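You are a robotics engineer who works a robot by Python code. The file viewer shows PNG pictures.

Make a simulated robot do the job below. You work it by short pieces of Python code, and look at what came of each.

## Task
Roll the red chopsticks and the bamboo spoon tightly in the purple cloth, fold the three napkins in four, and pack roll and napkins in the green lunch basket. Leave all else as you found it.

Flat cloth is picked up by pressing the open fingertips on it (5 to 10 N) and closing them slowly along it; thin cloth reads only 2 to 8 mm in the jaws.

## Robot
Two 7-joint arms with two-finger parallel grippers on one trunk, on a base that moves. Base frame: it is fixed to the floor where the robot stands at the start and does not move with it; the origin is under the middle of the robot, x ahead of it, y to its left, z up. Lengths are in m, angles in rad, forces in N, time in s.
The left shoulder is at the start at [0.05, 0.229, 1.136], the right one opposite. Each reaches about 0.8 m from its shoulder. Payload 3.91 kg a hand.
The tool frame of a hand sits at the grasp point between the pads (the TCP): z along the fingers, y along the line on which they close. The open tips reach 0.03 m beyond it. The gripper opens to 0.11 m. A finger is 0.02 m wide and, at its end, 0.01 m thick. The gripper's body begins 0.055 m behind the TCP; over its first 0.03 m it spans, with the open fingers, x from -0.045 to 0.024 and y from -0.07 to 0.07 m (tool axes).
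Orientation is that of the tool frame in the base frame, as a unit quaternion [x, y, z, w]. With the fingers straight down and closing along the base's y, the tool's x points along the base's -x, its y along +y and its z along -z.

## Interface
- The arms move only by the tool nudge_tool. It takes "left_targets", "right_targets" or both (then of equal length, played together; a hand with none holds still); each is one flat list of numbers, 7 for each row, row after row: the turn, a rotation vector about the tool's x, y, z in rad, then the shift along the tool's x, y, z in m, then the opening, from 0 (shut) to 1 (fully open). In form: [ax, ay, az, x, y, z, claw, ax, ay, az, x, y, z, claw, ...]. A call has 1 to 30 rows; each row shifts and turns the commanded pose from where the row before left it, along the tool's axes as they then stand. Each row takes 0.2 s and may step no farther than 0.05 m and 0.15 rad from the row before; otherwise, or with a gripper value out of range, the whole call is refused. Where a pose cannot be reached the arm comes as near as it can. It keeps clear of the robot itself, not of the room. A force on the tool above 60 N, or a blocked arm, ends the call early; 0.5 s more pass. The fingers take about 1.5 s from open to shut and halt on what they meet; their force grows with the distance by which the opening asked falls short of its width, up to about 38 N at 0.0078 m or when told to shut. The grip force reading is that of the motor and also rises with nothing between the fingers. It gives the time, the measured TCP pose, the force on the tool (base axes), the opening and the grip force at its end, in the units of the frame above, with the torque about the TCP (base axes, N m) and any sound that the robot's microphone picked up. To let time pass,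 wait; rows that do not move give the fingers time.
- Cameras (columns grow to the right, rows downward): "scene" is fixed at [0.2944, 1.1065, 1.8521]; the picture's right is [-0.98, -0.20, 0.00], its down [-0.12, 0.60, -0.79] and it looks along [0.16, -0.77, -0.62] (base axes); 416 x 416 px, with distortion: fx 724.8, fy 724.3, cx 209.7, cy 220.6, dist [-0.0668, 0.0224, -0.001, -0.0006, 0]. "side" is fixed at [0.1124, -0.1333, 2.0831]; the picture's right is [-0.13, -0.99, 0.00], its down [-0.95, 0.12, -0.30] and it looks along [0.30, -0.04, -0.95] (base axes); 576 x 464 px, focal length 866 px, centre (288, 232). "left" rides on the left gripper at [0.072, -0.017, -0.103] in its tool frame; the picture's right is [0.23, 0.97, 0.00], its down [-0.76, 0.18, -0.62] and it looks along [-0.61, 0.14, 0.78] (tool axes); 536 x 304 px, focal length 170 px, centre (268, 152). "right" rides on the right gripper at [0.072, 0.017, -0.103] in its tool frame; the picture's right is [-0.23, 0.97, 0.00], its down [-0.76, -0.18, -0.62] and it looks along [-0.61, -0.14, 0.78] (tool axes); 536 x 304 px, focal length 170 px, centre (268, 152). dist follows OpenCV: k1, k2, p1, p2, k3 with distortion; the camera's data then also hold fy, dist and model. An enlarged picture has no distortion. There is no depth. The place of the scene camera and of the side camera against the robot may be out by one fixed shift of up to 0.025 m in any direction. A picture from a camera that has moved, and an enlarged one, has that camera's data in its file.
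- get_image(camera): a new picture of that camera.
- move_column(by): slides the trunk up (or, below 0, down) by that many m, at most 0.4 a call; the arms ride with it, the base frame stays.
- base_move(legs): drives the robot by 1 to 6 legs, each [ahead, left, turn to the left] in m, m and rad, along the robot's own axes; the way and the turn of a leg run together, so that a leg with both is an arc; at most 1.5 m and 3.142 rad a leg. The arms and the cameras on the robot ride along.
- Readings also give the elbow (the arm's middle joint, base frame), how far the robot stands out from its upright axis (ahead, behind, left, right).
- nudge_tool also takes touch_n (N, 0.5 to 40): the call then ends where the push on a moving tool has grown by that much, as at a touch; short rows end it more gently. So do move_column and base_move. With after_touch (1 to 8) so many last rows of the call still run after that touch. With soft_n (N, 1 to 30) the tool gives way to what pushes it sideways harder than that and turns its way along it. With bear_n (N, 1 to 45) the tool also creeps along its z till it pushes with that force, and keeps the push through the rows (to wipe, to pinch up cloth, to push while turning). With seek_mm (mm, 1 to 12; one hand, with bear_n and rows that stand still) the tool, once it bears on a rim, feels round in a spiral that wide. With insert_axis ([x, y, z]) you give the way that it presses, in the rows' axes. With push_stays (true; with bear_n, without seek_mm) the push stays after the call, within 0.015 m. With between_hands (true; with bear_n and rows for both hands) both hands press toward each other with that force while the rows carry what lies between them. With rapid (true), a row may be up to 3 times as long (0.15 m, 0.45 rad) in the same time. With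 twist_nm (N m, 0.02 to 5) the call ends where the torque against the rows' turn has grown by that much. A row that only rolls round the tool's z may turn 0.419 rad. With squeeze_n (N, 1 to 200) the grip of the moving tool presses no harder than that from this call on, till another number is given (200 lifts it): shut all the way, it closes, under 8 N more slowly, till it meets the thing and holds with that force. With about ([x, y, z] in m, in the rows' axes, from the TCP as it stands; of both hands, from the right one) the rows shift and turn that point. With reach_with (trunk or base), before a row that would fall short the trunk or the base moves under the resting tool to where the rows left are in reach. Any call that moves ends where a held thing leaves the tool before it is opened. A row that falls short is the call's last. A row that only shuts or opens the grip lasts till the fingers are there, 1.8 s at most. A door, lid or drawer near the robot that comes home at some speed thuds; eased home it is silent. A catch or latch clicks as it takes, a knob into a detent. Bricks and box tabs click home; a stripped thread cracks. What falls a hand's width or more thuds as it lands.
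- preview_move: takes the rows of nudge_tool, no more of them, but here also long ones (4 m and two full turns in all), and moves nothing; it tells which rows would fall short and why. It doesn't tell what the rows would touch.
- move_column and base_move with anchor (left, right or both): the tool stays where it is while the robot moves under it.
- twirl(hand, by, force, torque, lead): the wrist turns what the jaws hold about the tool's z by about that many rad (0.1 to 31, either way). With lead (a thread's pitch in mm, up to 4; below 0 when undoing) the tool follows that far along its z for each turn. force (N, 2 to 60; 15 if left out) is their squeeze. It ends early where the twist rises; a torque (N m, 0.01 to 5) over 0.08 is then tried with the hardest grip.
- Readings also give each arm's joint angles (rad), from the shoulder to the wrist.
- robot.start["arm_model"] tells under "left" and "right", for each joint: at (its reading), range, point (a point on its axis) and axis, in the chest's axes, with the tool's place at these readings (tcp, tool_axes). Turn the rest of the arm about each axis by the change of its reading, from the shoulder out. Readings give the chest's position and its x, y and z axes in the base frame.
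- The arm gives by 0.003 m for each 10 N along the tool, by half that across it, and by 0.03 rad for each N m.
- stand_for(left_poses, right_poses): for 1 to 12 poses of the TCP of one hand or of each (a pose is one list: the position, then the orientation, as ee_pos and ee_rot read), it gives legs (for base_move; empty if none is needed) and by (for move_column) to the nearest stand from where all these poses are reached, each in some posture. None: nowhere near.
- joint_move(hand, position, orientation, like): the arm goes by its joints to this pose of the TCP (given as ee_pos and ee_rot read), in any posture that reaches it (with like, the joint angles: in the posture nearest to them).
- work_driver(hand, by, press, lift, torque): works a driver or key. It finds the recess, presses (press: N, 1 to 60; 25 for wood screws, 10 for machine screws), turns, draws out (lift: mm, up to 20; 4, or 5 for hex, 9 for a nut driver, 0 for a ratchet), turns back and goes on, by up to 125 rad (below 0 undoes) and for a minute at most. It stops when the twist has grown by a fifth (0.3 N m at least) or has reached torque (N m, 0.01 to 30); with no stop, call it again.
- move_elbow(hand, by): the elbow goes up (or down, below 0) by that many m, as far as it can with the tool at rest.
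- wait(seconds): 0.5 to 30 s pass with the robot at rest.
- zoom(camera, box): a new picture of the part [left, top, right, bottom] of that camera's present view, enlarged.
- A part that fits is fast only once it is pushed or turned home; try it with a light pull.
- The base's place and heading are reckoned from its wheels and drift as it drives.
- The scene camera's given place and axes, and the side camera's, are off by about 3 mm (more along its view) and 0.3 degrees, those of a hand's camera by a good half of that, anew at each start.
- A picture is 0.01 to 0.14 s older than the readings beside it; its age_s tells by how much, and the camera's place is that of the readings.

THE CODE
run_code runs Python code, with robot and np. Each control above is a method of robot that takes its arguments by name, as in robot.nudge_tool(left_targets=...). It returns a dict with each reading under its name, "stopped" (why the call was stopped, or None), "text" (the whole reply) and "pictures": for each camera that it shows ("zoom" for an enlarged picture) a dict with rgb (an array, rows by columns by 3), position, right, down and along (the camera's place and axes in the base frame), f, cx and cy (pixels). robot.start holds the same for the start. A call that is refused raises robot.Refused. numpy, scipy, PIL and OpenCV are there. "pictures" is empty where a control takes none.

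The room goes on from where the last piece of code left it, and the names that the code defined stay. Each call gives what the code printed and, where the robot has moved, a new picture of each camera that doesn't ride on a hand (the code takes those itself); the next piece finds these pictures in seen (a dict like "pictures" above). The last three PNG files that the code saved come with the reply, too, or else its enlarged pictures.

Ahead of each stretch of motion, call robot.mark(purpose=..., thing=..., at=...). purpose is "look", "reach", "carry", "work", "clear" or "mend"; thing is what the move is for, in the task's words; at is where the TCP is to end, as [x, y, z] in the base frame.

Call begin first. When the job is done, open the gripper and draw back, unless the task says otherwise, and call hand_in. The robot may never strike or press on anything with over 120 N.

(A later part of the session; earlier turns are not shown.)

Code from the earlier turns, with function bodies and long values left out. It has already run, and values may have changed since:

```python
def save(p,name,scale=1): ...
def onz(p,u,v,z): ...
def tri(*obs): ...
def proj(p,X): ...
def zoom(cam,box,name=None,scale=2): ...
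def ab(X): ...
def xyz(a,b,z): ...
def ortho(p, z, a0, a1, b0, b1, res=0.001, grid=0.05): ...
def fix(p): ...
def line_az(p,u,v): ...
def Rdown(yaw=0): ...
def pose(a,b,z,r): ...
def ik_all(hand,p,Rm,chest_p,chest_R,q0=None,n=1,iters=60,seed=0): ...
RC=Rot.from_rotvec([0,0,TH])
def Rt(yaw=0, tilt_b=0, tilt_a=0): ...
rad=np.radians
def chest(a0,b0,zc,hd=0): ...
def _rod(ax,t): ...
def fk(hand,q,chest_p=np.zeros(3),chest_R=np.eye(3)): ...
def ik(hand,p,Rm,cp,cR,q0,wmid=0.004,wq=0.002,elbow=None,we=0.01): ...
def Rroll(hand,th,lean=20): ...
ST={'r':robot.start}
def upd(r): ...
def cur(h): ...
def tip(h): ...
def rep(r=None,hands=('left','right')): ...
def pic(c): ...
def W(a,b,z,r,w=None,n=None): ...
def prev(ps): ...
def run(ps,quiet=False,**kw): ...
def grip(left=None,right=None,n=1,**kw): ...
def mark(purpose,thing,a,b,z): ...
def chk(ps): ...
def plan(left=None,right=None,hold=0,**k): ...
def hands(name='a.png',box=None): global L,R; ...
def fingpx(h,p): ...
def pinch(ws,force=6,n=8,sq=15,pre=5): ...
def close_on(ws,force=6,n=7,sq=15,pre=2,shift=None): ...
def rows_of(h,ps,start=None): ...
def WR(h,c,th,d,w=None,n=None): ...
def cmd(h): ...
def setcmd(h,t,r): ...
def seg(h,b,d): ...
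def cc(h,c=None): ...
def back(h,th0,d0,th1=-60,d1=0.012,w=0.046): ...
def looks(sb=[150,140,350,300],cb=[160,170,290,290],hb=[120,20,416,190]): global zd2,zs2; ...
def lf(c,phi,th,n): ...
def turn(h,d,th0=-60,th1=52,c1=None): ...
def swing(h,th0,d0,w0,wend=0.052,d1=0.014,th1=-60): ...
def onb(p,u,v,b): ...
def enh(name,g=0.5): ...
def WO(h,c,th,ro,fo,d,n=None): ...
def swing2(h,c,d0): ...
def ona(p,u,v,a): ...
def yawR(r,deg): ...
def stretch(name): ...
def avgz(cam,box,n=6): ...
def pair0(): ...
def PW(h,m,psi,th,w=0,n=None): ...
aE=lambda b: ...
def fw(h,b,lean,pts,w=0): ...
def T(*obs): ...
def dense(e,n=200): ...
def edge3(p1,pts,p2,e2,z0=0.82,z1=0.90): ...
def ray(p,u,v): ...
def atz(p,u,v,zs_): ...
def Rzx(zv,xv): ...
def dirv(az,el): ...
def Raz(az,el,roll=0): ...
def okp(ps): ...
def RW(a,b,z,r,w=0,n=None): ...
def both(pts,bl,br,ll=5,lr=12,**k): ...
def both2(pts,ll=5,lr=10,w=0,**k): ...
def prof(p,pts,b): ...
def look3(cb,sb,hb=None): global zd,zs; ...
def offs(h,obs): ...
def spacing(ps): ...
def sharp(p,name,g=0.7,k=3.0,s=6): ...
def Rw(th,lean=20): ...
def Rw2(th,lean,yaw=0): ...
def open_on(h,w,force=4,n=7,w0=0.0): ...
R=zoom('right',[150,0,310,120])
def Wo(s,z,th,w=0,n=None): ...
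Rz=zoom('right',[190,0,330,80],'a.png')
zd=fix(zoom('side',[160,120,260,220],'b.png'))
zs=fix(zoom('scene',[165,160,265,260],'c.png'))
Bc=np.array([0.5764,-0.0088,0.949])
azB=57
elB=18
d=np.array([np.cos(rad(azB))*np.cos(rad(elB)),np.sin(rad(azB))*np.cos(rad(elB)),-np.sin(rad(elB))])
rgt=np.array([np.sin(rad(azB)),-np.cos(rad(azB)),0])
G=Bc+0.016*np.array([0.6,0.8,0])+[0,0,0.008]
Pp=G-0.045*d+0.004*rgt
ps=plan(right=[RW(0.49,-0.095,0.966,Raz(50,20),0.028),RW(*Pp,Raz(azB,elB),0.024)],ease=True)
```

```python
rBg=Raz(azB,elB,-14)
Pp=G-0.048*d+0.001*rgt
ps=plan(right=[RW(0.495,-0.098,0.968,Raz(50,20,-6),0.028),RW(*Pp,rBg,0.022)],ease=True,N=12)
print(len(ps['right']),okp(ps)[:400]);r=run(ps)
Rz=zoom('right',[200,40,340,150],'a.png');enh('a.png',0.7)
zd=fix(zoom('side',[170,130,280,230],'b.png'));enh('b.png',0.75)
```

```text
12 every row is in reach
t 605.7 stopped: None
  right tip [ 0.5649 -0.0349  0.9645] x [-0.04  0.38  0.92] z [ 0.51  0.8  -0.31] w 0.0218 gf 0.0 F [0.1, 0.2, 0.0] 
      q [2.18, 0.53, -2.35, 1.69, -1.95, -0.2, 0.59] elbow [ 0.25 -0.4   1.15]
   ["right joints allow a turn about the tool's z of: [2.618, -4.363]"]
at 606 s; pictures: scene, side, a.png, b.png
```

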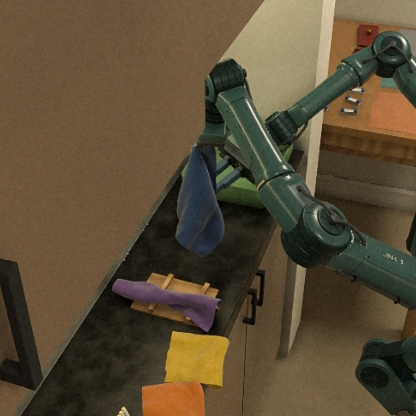

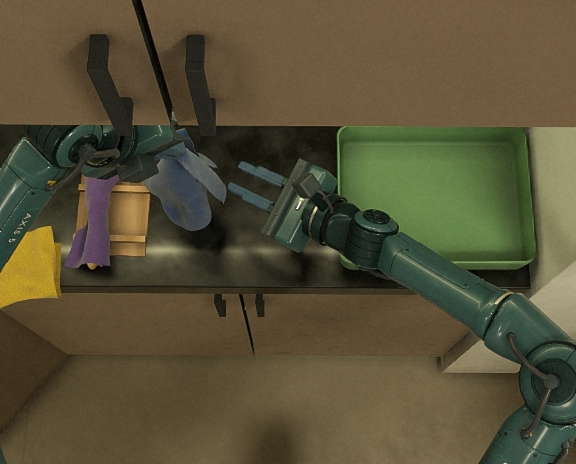

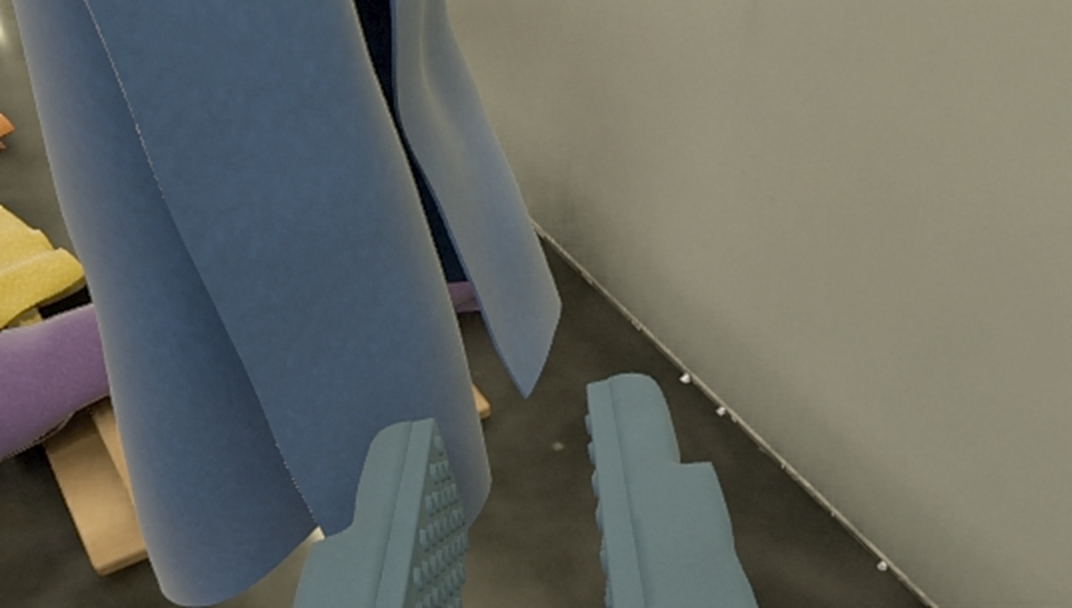

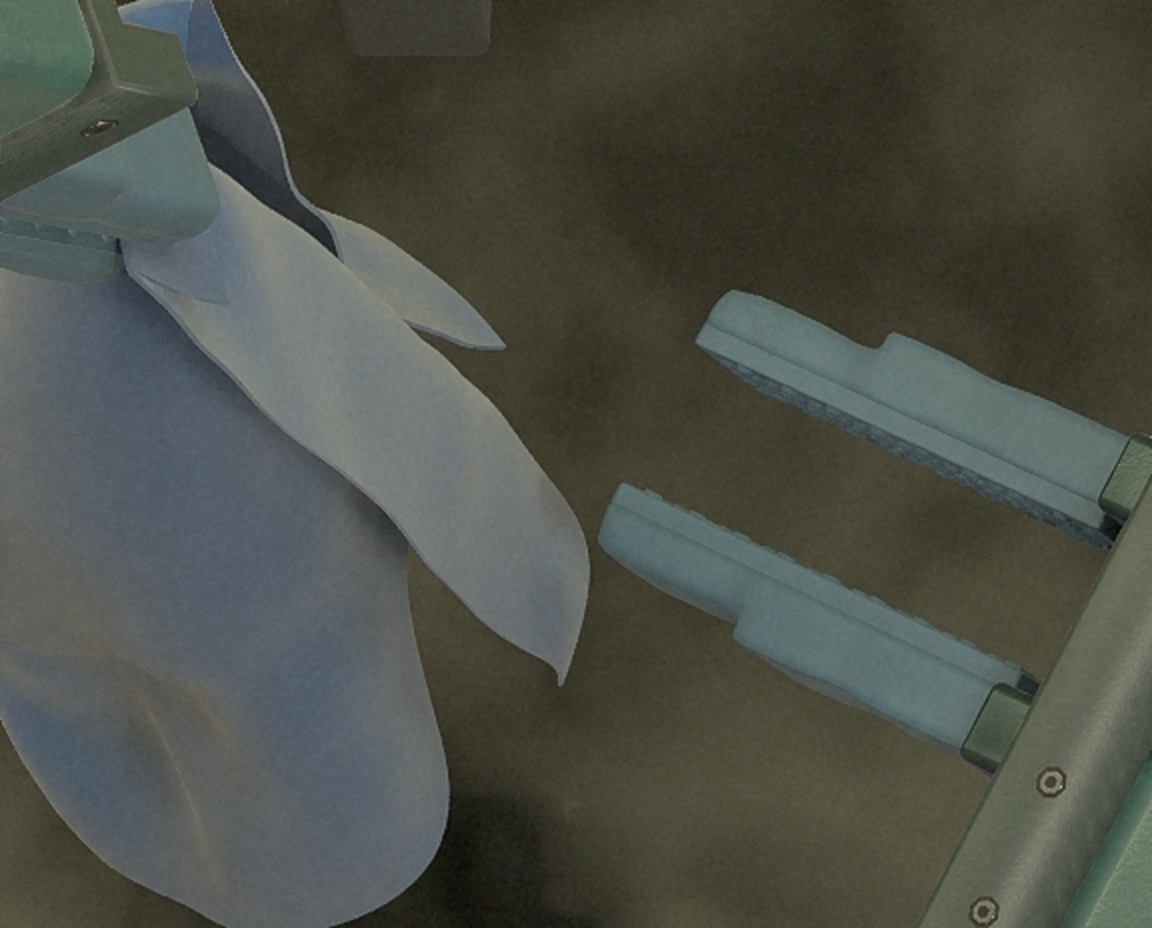

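```python
fl=T((Rz,433,419),(zd,622,484));fr=T((Rz,588,384),(zd,697,342));Bc=T((Rz,526,398),(zd,504,348))
o=offs('right',[fl,fr]);print(fl,fr,Bc,o)
p,r_=cur('right');M=(RC.inv()*r_).as_matrix();tp=tip('right')
def totool(X): return np.round(M.T@(X+o-tp),4)
print('B',totool(Bc))
E=edge3(Rz,[(500,350),(478,300)],zd,[(504,348),(460,342),(412,324),(380,300)],0.94,1.0)
for X in E:print('side edge',totool(X))
E2=edge3(Rz,[(548,350),(561,305)],zd,[(504,348),(470,308),(430,273),(380,235),(325,210)],0.92,0.97)
for X in E2:print('bottom edge',totool(X))
print('Dfold',totool(T((Rz,490,485),(zd,587,550))))
```

```text
[ 0.5519 -0.0235  0.9696] [ 0.572  -0.0354  0.9769] [ 0.5833 -0.0032  0.9433] [ 0.00258002 -0.00167929  0.00047943]
B [-0.0086 -0.0007  0.0412]
(500, 350) [0.5904 0.0153 0.94  ] 2.1
(478, 300) [0.5853 0.0152 0.955 ] 2.2
side edge [-0.0049 -0.004   0.0607]
side edge [ 0.0092 -0.0049  0.0534]
(548, 350) [0.605  0.0181 0.9315] 0.3
(561, 305) [0.6126 0.0246 0.9365] 17.5
bottom edge [-0.0123  0.0052  0.073 ]
bottom edge [-0.0055  0.0099  0.0806]
Dfold [-0.0172 -0.0159  0.0197]
at 606 s; pictures: none, as the robot has not moved
```

```python
Bt=Bc+o;rBg=Raz(65,18,-14);M=(RC.inv()*rBg).as_matrix()
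def Wt(x,y,z,w,n=None):
    q=Bt+M@[x,y,z];return W(*q,rBg,w,n)
ps=plan(right=[Wt(0.007,0.005,-0.026,0.022,n=4),Wt(0.007,0.004,0.002,0.022,n=5)],hold=1)
print(len(ps['right']),okp(ps)[:400]);r=run(ps)
Rz=zoom('right',[200,40,340,150],'a.png');enh('a.png',0.7)
zd=fix(zoom('side',[170,130,280,230],'b.png'));enh('b.png',0.75)
```

```text
12 every row is in reach
t 608.5 stopped: None
  right tip [ 0.5893 -0.0021  0.9498] x [-0.09  0.38  0.92] z [ 0.41  0.86 -0.31] w 0.0218 gf 0.0 F [0.5, -0.2, 0.2] 
      q [2.08, 0.38, -2.37, 1.44, -2.27, -0.39, 0.91] elbow [ 0.28 -0.36  1.14]
   ["right joints allow a turn about the tool's z of: [2.269, -4.189]"]
at 609 s; pictures: scene, side, a.png, b.png
```

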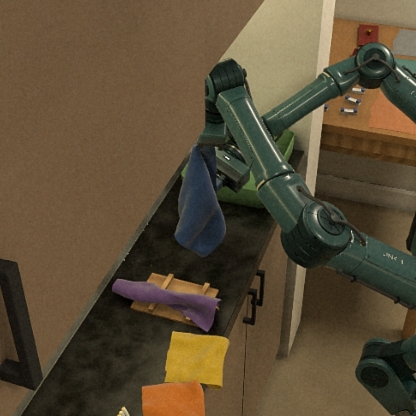

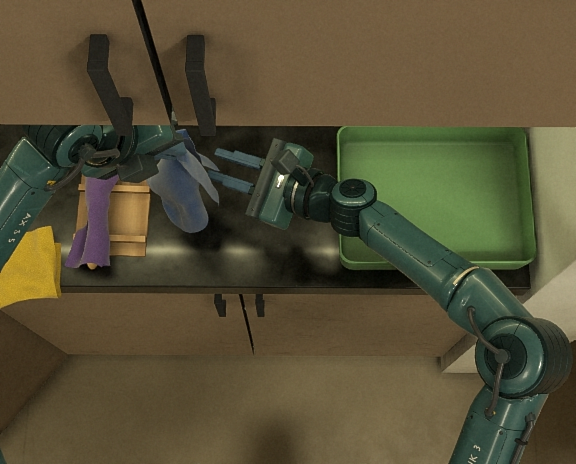

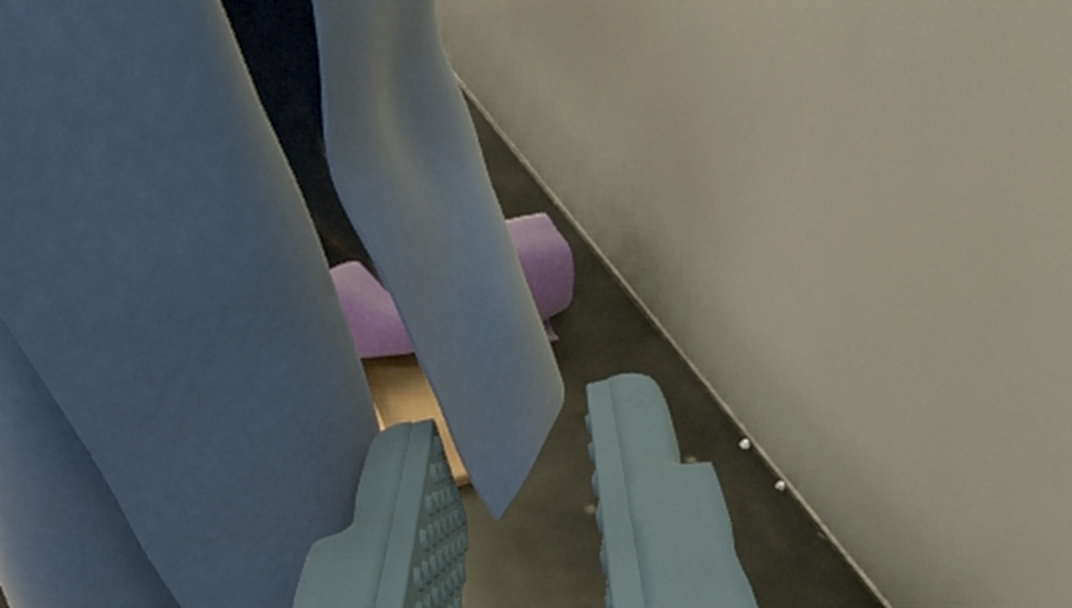

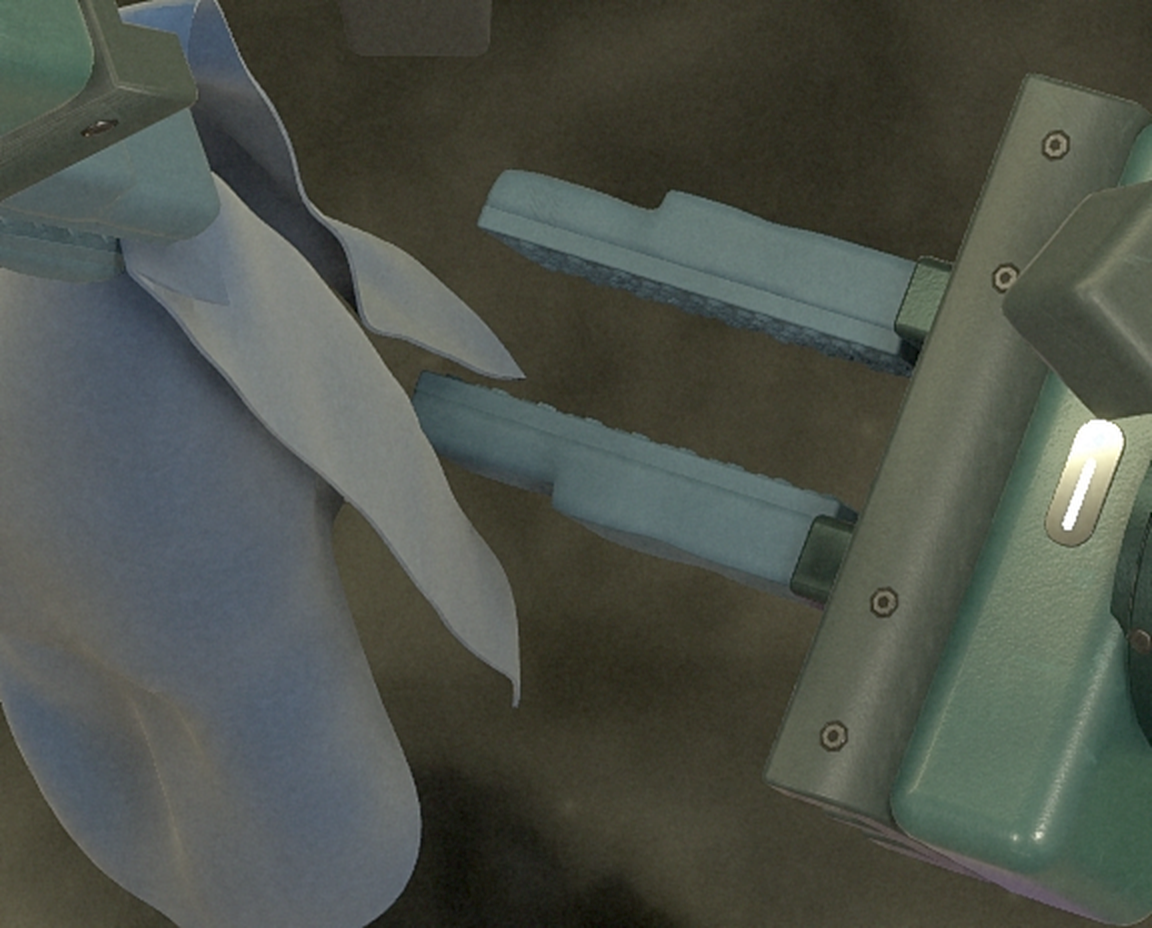

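```python
fl=T((Rz,433,419),(zd,420,373));fr=T((Rz,588,384),(zd,478,223));Bc=T((Rz,497,520),(zd,524,378))
o=offs('right',[fl,fr]);print(fl,fr,Bc,o)
p,r_=cur('right');M=(RC.inv()*r_).as_matrix();tp=tip('right')
print('B',totool(Bc), tri((Rz,497/2,260),(zd,262,189))[1])
print('kink',totool(T((Rz,328,160),(zd,365,325))))
```

```text
[0.5754 0.0091 0.954 ] [ 5.973e-01 -3.000e-04  9.612e-01] [ 0.5795 -0.0057  0.9426] [ 0.00207574 -0.00278518  0.00141763]
B [-0.007  -0.0062 -0.0068] [0.0026, 0.0026]
kink [ 0.0515 -0.0122 -0.0133]
at 609 s; pictures: none, as the robot has not moved
```

```python
q=tp+M@[0.0,-0.001,0.012]
ps=plan(right=[W(*q,rBg,0.016,n=3)]);r=run(ps,quiet=True)
r=grip(right=0,n=1,squeeze_n=25)
Rz=zoom('right',[200,40,340,150],'a.png');enh('a.png',0.7)
zd=fix(zoom('side',[170,130,280,230],'b.png'));enh('b.png',0.75)
```

```text
t 610.8 stopped: None
  right tip [0.5931 0.0088 0.9455] x [-0.09  0.37  0.93] z [ 0.4   0.87 -0.31] w 0.0018 gf 18.5 F [0.1, 0.2, -0.1] 
      q [2.06, 0.35, -2.36, 1.4, -2.26, -0.41, 0.91] elbow [ 0.29 -0.35  1.13]
   ["right joints allow a turn about the tool's z of: [2.269, -4.189]"]
at 611 s; pictures: scene, side, a.png, b.png
```

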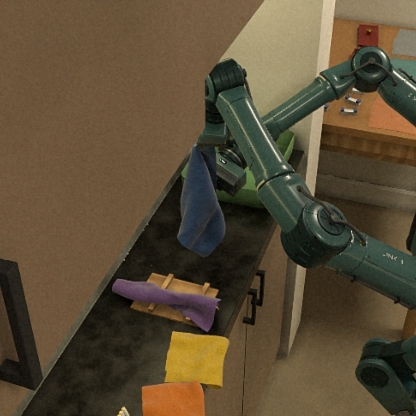

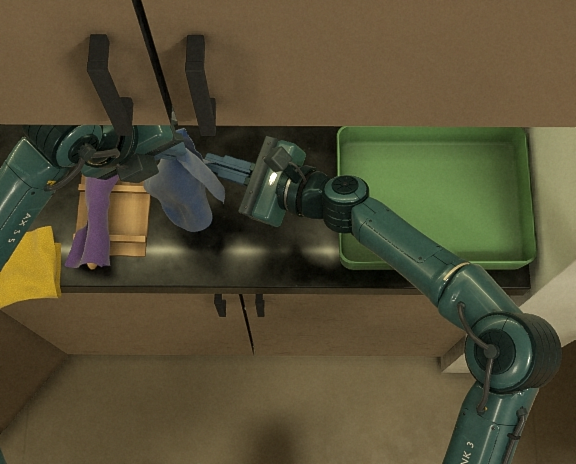

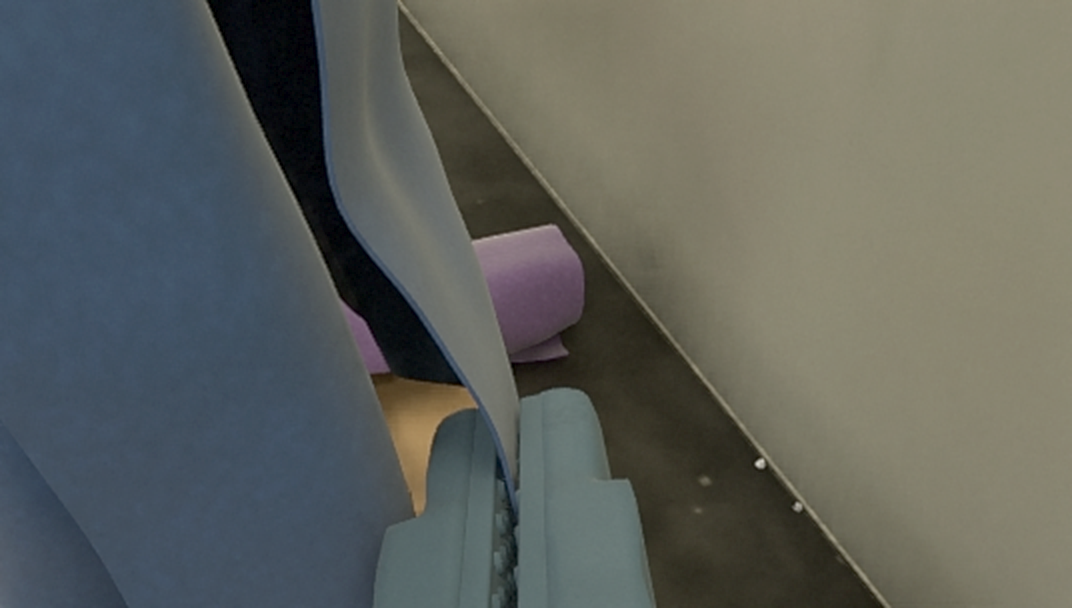

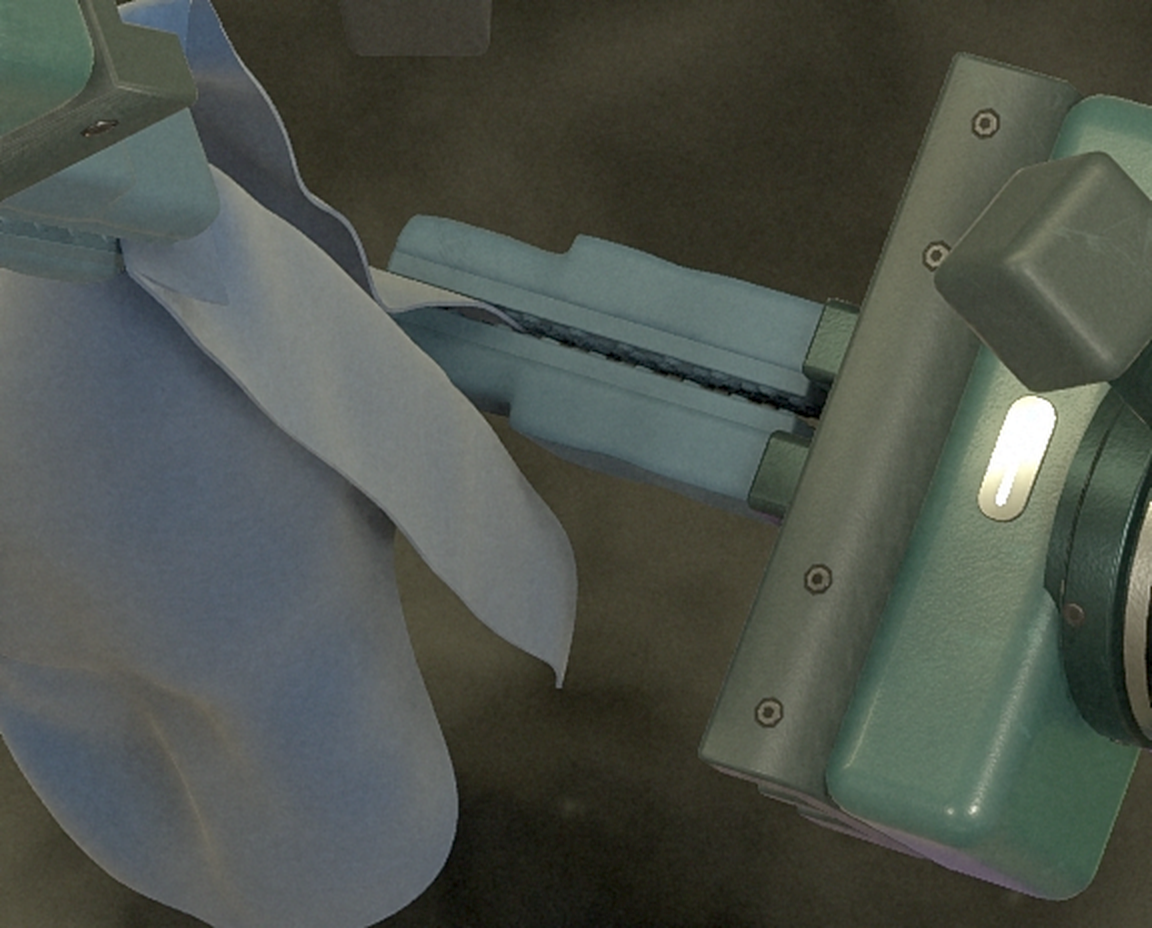

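```python
mark('work','blue napkin',0.452,0.06,1.08)
ps=plan(left=[W(0.505,0.045,1.10,Rt(rad(145),rad(-10),rad(16)),0),W(0.455,0.056,1.04,Rroll('left',-5,5),0)],right=[RW(0.54,-0.07,1.0,Raz(76,46,-7),0),RW(0.455,-0.115,1.05,Rroll('right',-5,14),0)],ease=True,hold=1)
print(len(ps['left']),okp(ps)[:400]);print(spacing(ps))
```

```text
18 right hand would fall short: row 7, 8, 9, 10, 11, 12, 13, 14, 15, 16, 17 (row 7: joint 3, 5 at its end (1 is at the shoulder); short by 0.008 m and 0.035 rad; another posture of the arm reaches the last pose; with reach_with the robot looks for a place from which the rows are in reach)
[0.17  0.167 0.164 0.161 0.159 0.158 0.157 0.157 0.156 0.156 0.156 0.157
 0.159 0.162 0.165 0.17  0.171 0.171]
at 611 s; pictures: scene, side
```

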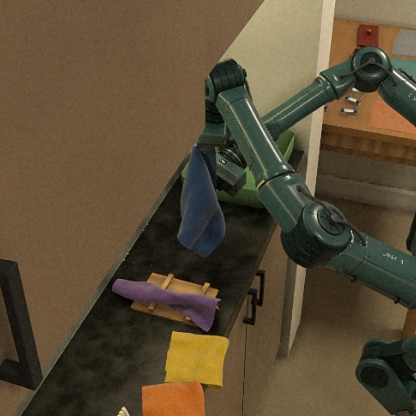

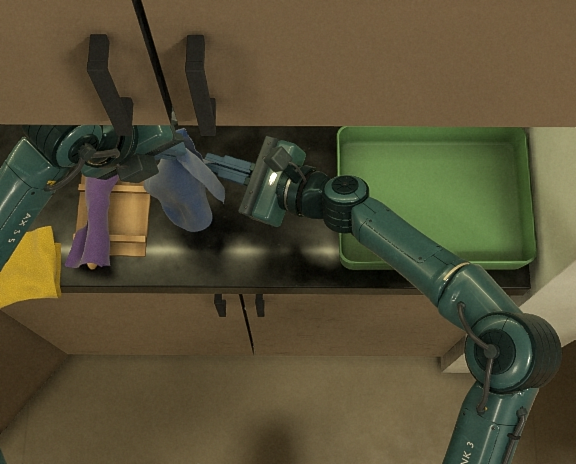

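```python
def sp(mids,lm=None):
    lm=lm or [W(0.52,0.04,1.11,Rt(rad(165),rad(-12),rad(20)),0),W(0.485,0.05,1.08,Rt(rad(125),rad(-8),rad(11)),0)]
    return plan(left=lm+[W(0.455,0.056,1.04,Rroll('left',-5,5),0)],right=mids+[RW(0.455,-0.115,1.05,Rroll('right',-5,14),0)],ease=True,hold=1)
cands={
'a':[RW(0.555,-0.04,0.975,Raz(52,28,-12),0),RW(0.50,-0.09,1.02,Raz(50,55,-25),0)],
'b':[RW(0.545,-0.04,0.965,Raz(45,25,-14),0),RW(0.49,-0.09,1.0,Raz(45,50,-30),0)],
'c':[RW(0.56,-0.04,0.98,Raz(55,38,-14),0),RW(0.50,-0.09,1.02,Raz(60,62,-20),0)],
}
PS={}
for k,v in cands.items():
    PS[k]=sp(v);print(k,len(PS[k]['left']),okp(PS[k])[:260]);print(spacing(PS[k]).max())
```

```text
a 18 right hand would fall short: row 7, 8, 9, 10, 11, 12, 13, 14, 15, 16 (row 7: joint 3, 5 at its end (1 is at the shoulder); short by 0.016 m and 0.087 rad; another posture of the arm reaches the last pose; with reach_with the robot looks for a place from which 
0.171
b 18 every row is in reach
0.171
c 18 right hand would fall short: row 7, 8, 9, 10, 11, 12, 13, 14, 15, 16 (row 7: joint 3, 5 at its end (1 is at the shoulder); short by 0.015 m and 0.087 rad; another posture of the arm reaches the last pose; with reach_with the robot looks for a place from which 
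0.171
at 611 s; pictures: scene, side
```

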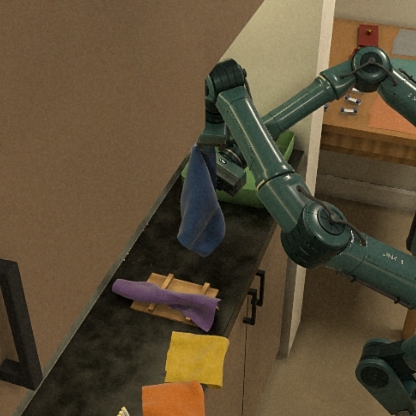

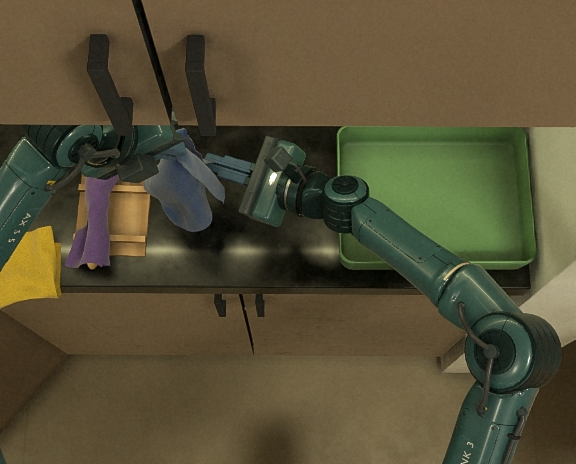

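```python
ps=sp([RW(0.545,-0.038,0.961,Raz(42,22,-14),0),RW(0.49,-0.088,1.0,Raz(43,49,-32),0)])
t_=okp(ps);print(len(ps['left']),t_[:200],spacing(ps).max())
if t_.startswith('every'):
    r=run({h:v[:8] for h,v in ps.items()})
    if ST['r']['right_joints'][5]>0 if 'right_joints' in ST['r'] else False:
        r=run({h:v[8:] for h,v in ps.items()})
print([k for k in ST['r'] if 'joint' in k])
look3([150,110,330,290],[150,130,370,350],None)
```

```text
18 every row is in reach 0.171
t 613.2 stopped: None
  left tip [0.5046 0.0448 1.0988] x [ 0.82 -0.5   0.28] z [ 0.16 -0.28 -0.95] w 0.002 gf 23.2 F [-0.5, -0.4, -0.9] 
      q [2.07, 0.33, -1.4, 1.04, -1.22, 1.77, 0.27] elbow [0.28 0.28 1.15]
  right tip [ 0.5169 -0.0675  0.9696] x [0.12 0.66 0.74] z [ 0.58  0.56 -0.59] w 0.0018 gf 23.3 F [0.4, 0.2, -0.4] 
      q [2.23, 0.67, -2.09, 1.91, -1.63, 0.49, 0.24] elbow [ 0.23 -0.44  1.16]
   ["left joints allow a turn about the tool's z of: [3.316, -2.793]", "right joints allow a turn about the tool's z of: [2.793, -3.142]"]
['left_joint angles', 'right_joint angles', "left joints allow a turn about the tool's z of", "right joints allow a turn about the tool's z of"]
at 615 s; pictures: scene, side, a.png, c.png, b.png
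```

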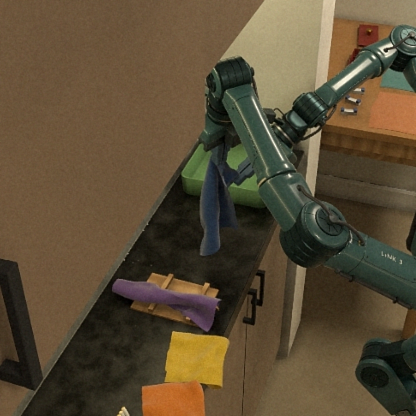

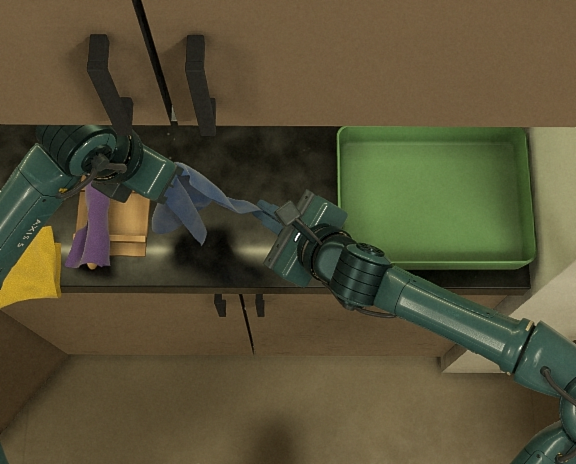

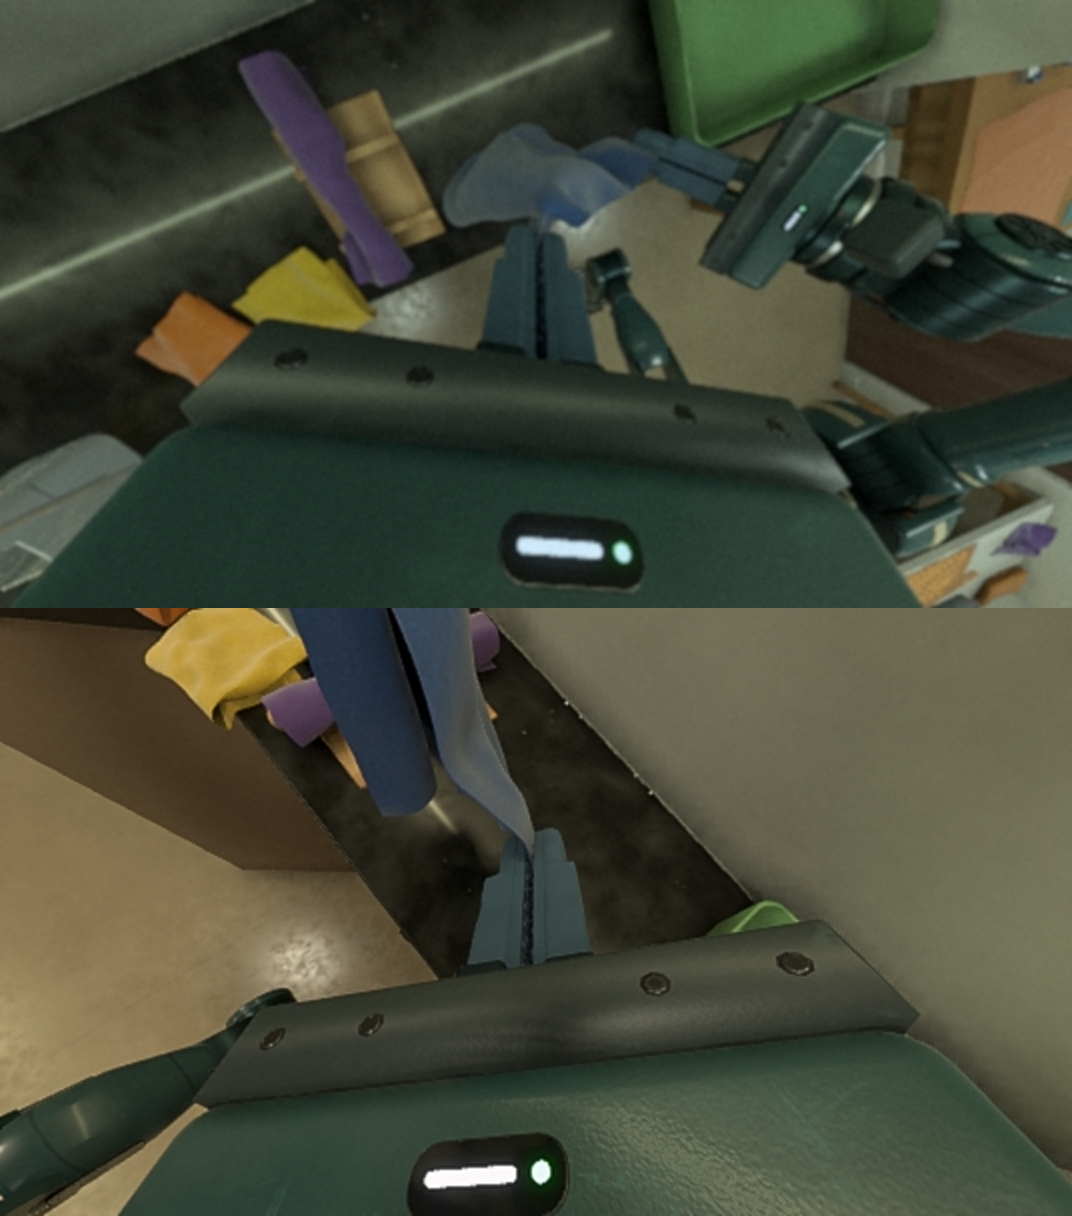

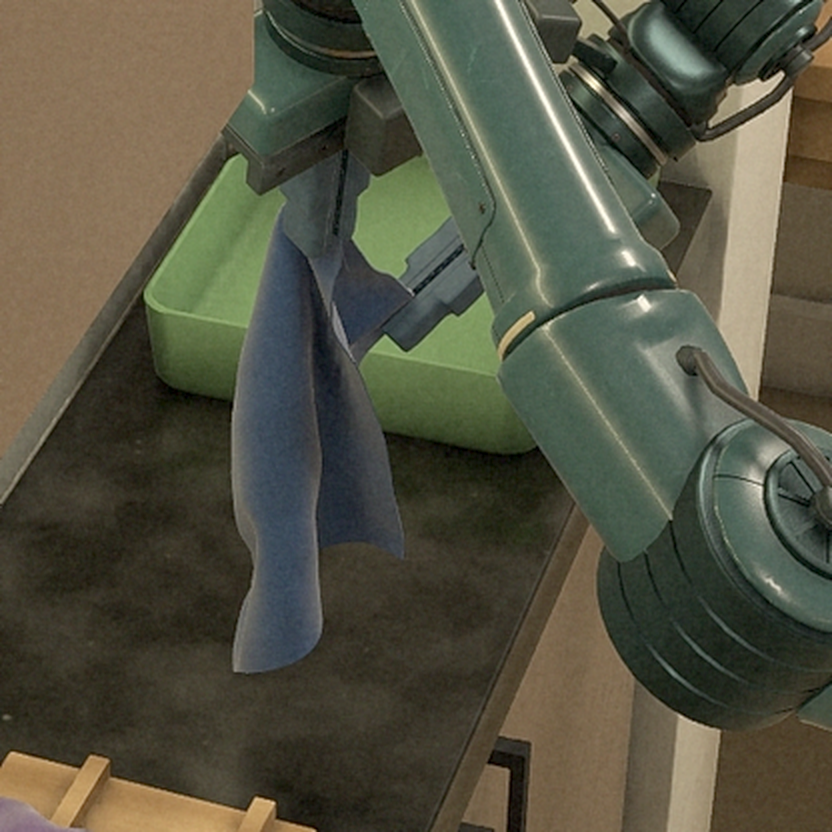

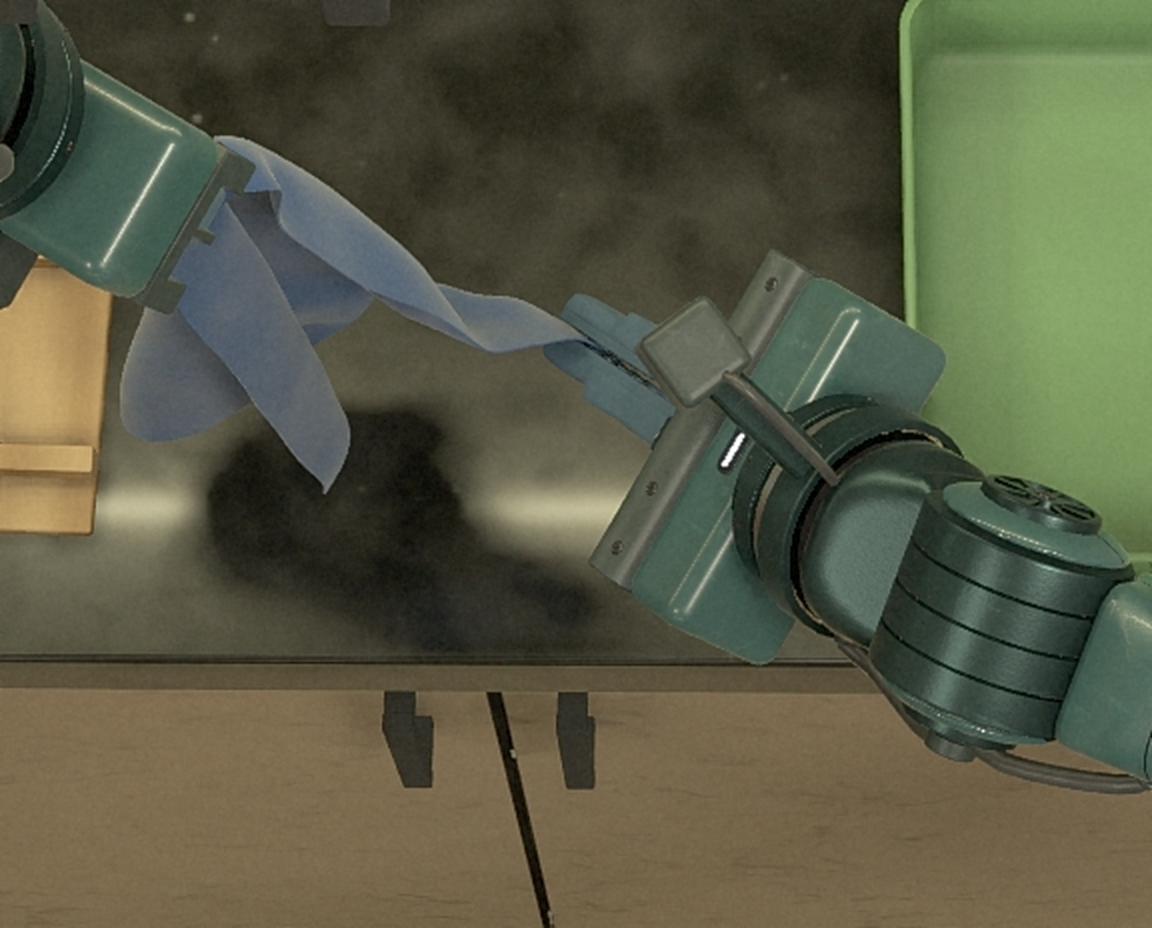

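```python
ps2={h:v[8:] for h,v in ps.items()}
print(okp(ps2)[:200]);r=run(ps2)
look3([170,130,310,290],[160,170,360,350],None)
```

```text
every row is in reach
t 617.7 stopped: None
  left tip [0.4552 0.0567 1.0402] x [-0.   -1.    0.08] z [ 0.09 -0.08 -0.99] w 0.002 gf 22.7 F [-0.8, 0.1, -0.9] 
      q [2.06, 0.4, -1.48, 1.34, -1.21, 1.82, -0.56] elbow [0.28 0.3  1.15]
  right tip [ 0.4581 -0.1146  1.0416] x [-0.02  0.97  0.24] z [ 0.09  0.24 -0.97] w 0.0018 gf 22.7 F [0.7, 0.4, -0.9] 
      q [2.29, 0.47, -1.87, 1.38, -0.87, 1.5, -0.7] elbow [ 0.24 -0.38  1.19]
   ["left joints allow a turn about the tool's z of: [2.443, -4.014]", "right joints allow a turn about the tool's z of: [4.014, -2.443]"]
at 618 s; pictures: scene, side, a.png, c.png, b.png
```

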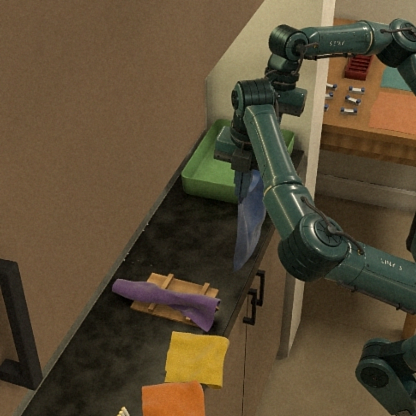

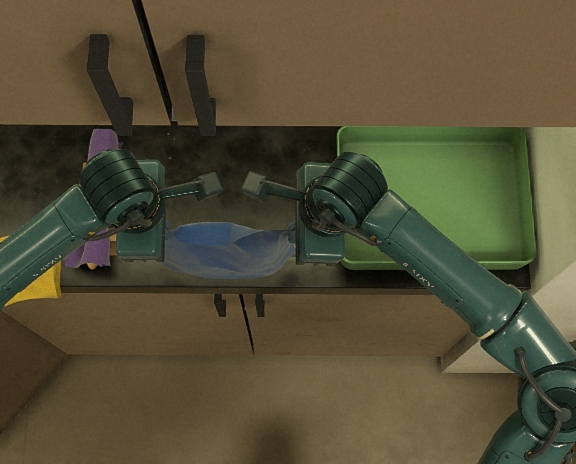

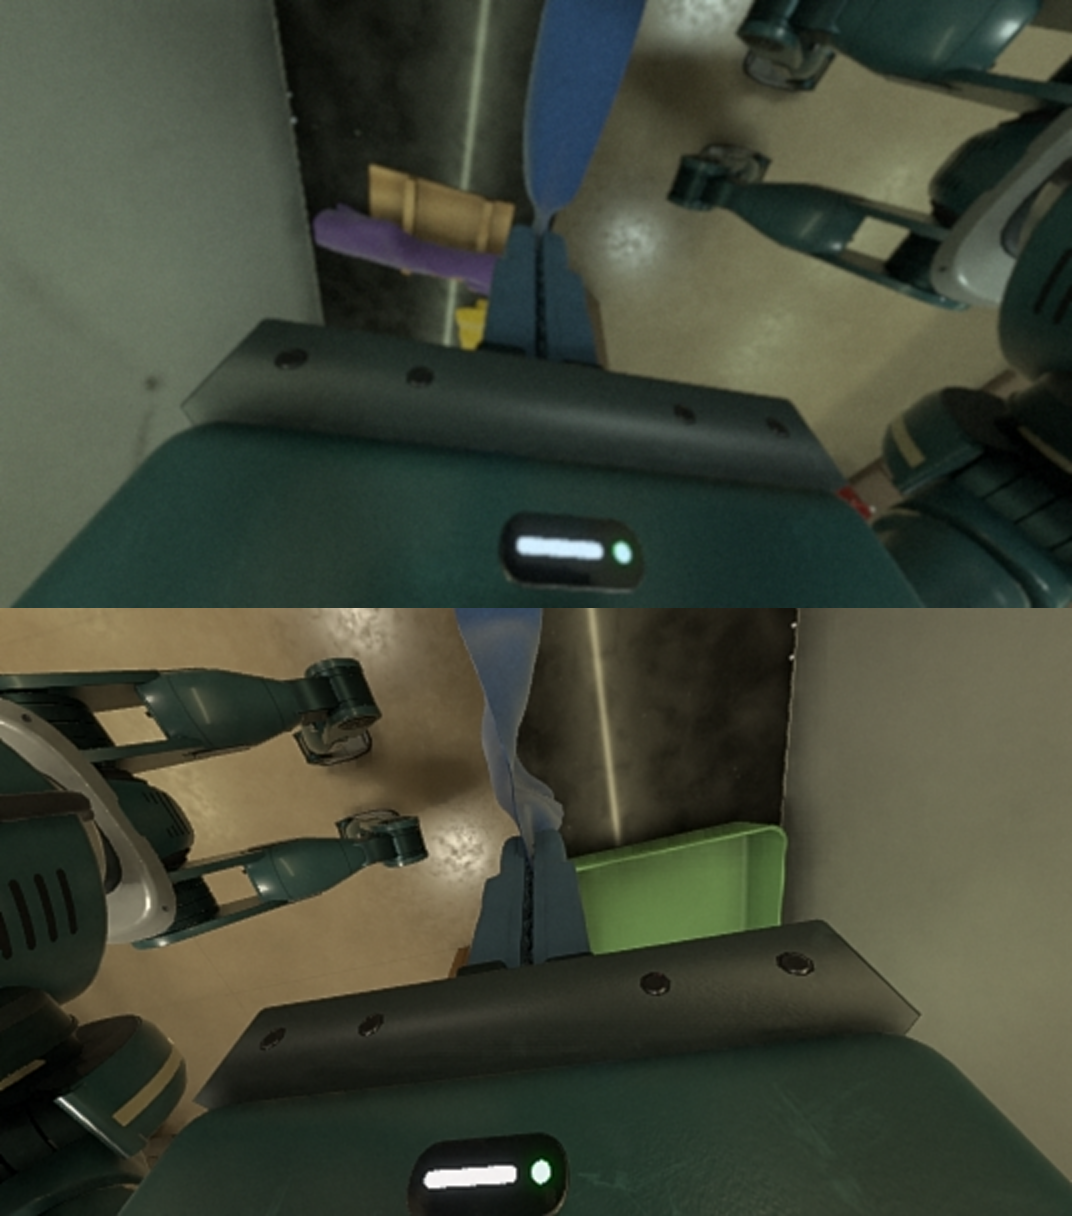

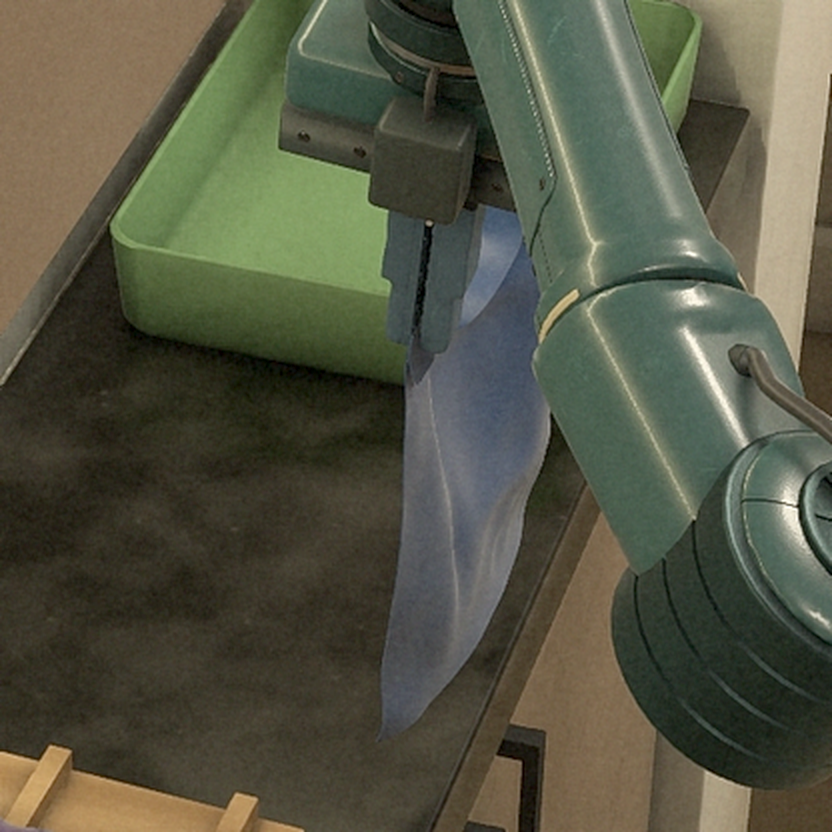

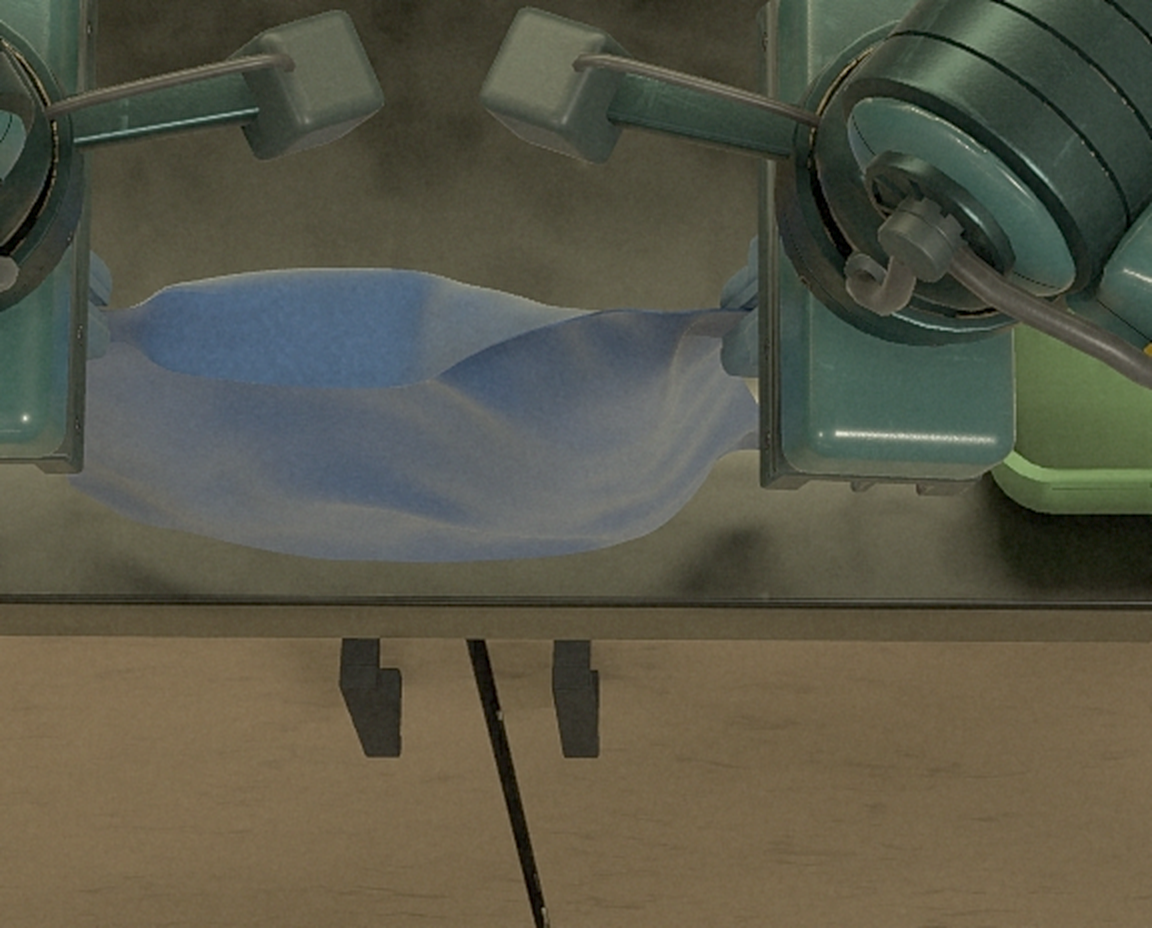

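```python
print(edge3.__name__, [np.round(x,3) for x in atz(zs,381,741,[0.85,0.86,0.87])])
def bothd(pts,ll=5,lr=12,w=0,**k):
    # pts: a,z,theta,bl,br,da_left,dz_left,n
    return plan(left=[W(a+da,bl,z+dz,Rroll('left',th,ll),w,n=n) for a,z,th,bl,br,da,dz,n in pts],right=[RW(a,br,z,Rroll('right',th,lr),w,n=n) for a,z,th,bl,br,da,dz,n in pts],**k)
mark('work','blue napkin',0.60,0.06,0.935)
pts=[(0.415,1.035,-5,0.060,-0.118,0,-0.013,4),(0.405,0.985,-5,0.060,-0.118,0,-0.015,4),(0.45,0.95,-4,0.060,-0.118,0,-0.015,5),(0.53,0.925,-3,0.060,-0.118,-0.005,-0.013,6),(0.608,0.916,-3,0.060,-0.118,-0.009,-0.011,6)]
ps=bothd(pts,hold=1);t_=okp(ps);print(len(ps['left']),t_[:300],spacing(ps).max())
```

```text
edge3 [array([0.462, 0.073, 0.85 ]), array([0.459, 0.084, 0.86 ]), array([0.456, 0.095, 0.87 ])]
28 every row is in reach 0.179
at 618 s; pictures: scene, side
```

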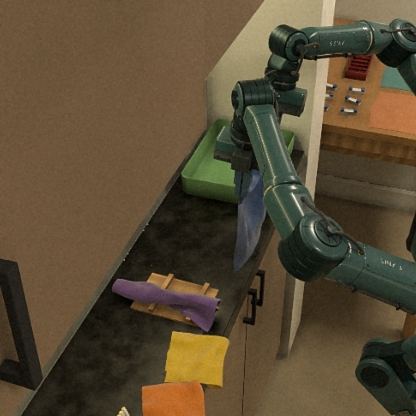

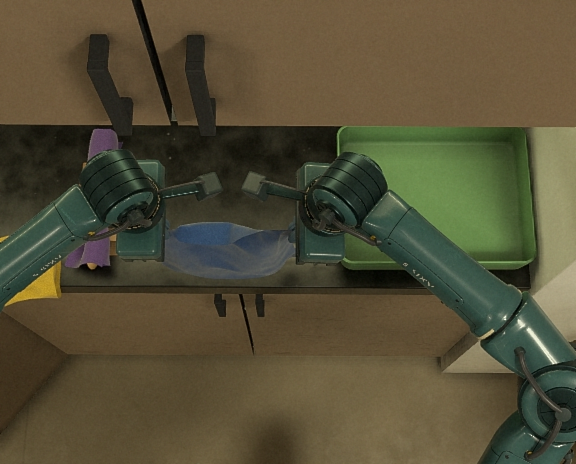

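```python
pts=[(0.415,1.04,-5,0.060,-0.118,0,-0.006,4),(0.403,0.985,-5,0.060,-0.118,0,-0.008,4),(0.45,0.95,-4,0.060,-0.118,0,-0.008,5),(0.53,0.925,-3,0.060,-0.118,-0.003,-0.007,6),(0.608,0.916,-3,0.060,-0.118,-0.005,-0.006,6)]
ps=bothd(pts,hold=1);t_=okp(ps);print(len(ps['left']),t_[:300],spacing(ps).max())
r=run(ps)
look3([160,170,290,300],[160,150,360,310],None)
```

```text
28 every row is in reach 0.178
t 624.3 stopped: None
  left tip [0.6028 0.0593 0.9099] x [-0.   -1.    0.09] z [ 0.05 -0.09 -0.99] w 0.002 gf 23.2 F [-0.7, -0.4, -0.9] 
      q [1.78, 0.06, -1.58, 0.54, -1.41, 1.67, -1.08] elbow [0.32 0.2  1.07]
  right tip [ 0.6106 -0.1183  0.9065] x [-0.01  0.98  0.21] z [ 0.05  0.21 -0.98] w 0.0018 gf 23.0 F [0.9, 0.3, 0.2] 
      q [1.86, 0.1, -1.92, 0.55, -0.98, 1.52, -1.15] elbow [ 0.32 -0.27  1.09]
   ["left joints allow a turn about the tool's z of: [1.92, -4.014]", "right joints allow a turn about the tool's z of: [4.189, -1.745]"]
at 624 s; pictures: scene, side, a.png, c.png, b.png
```

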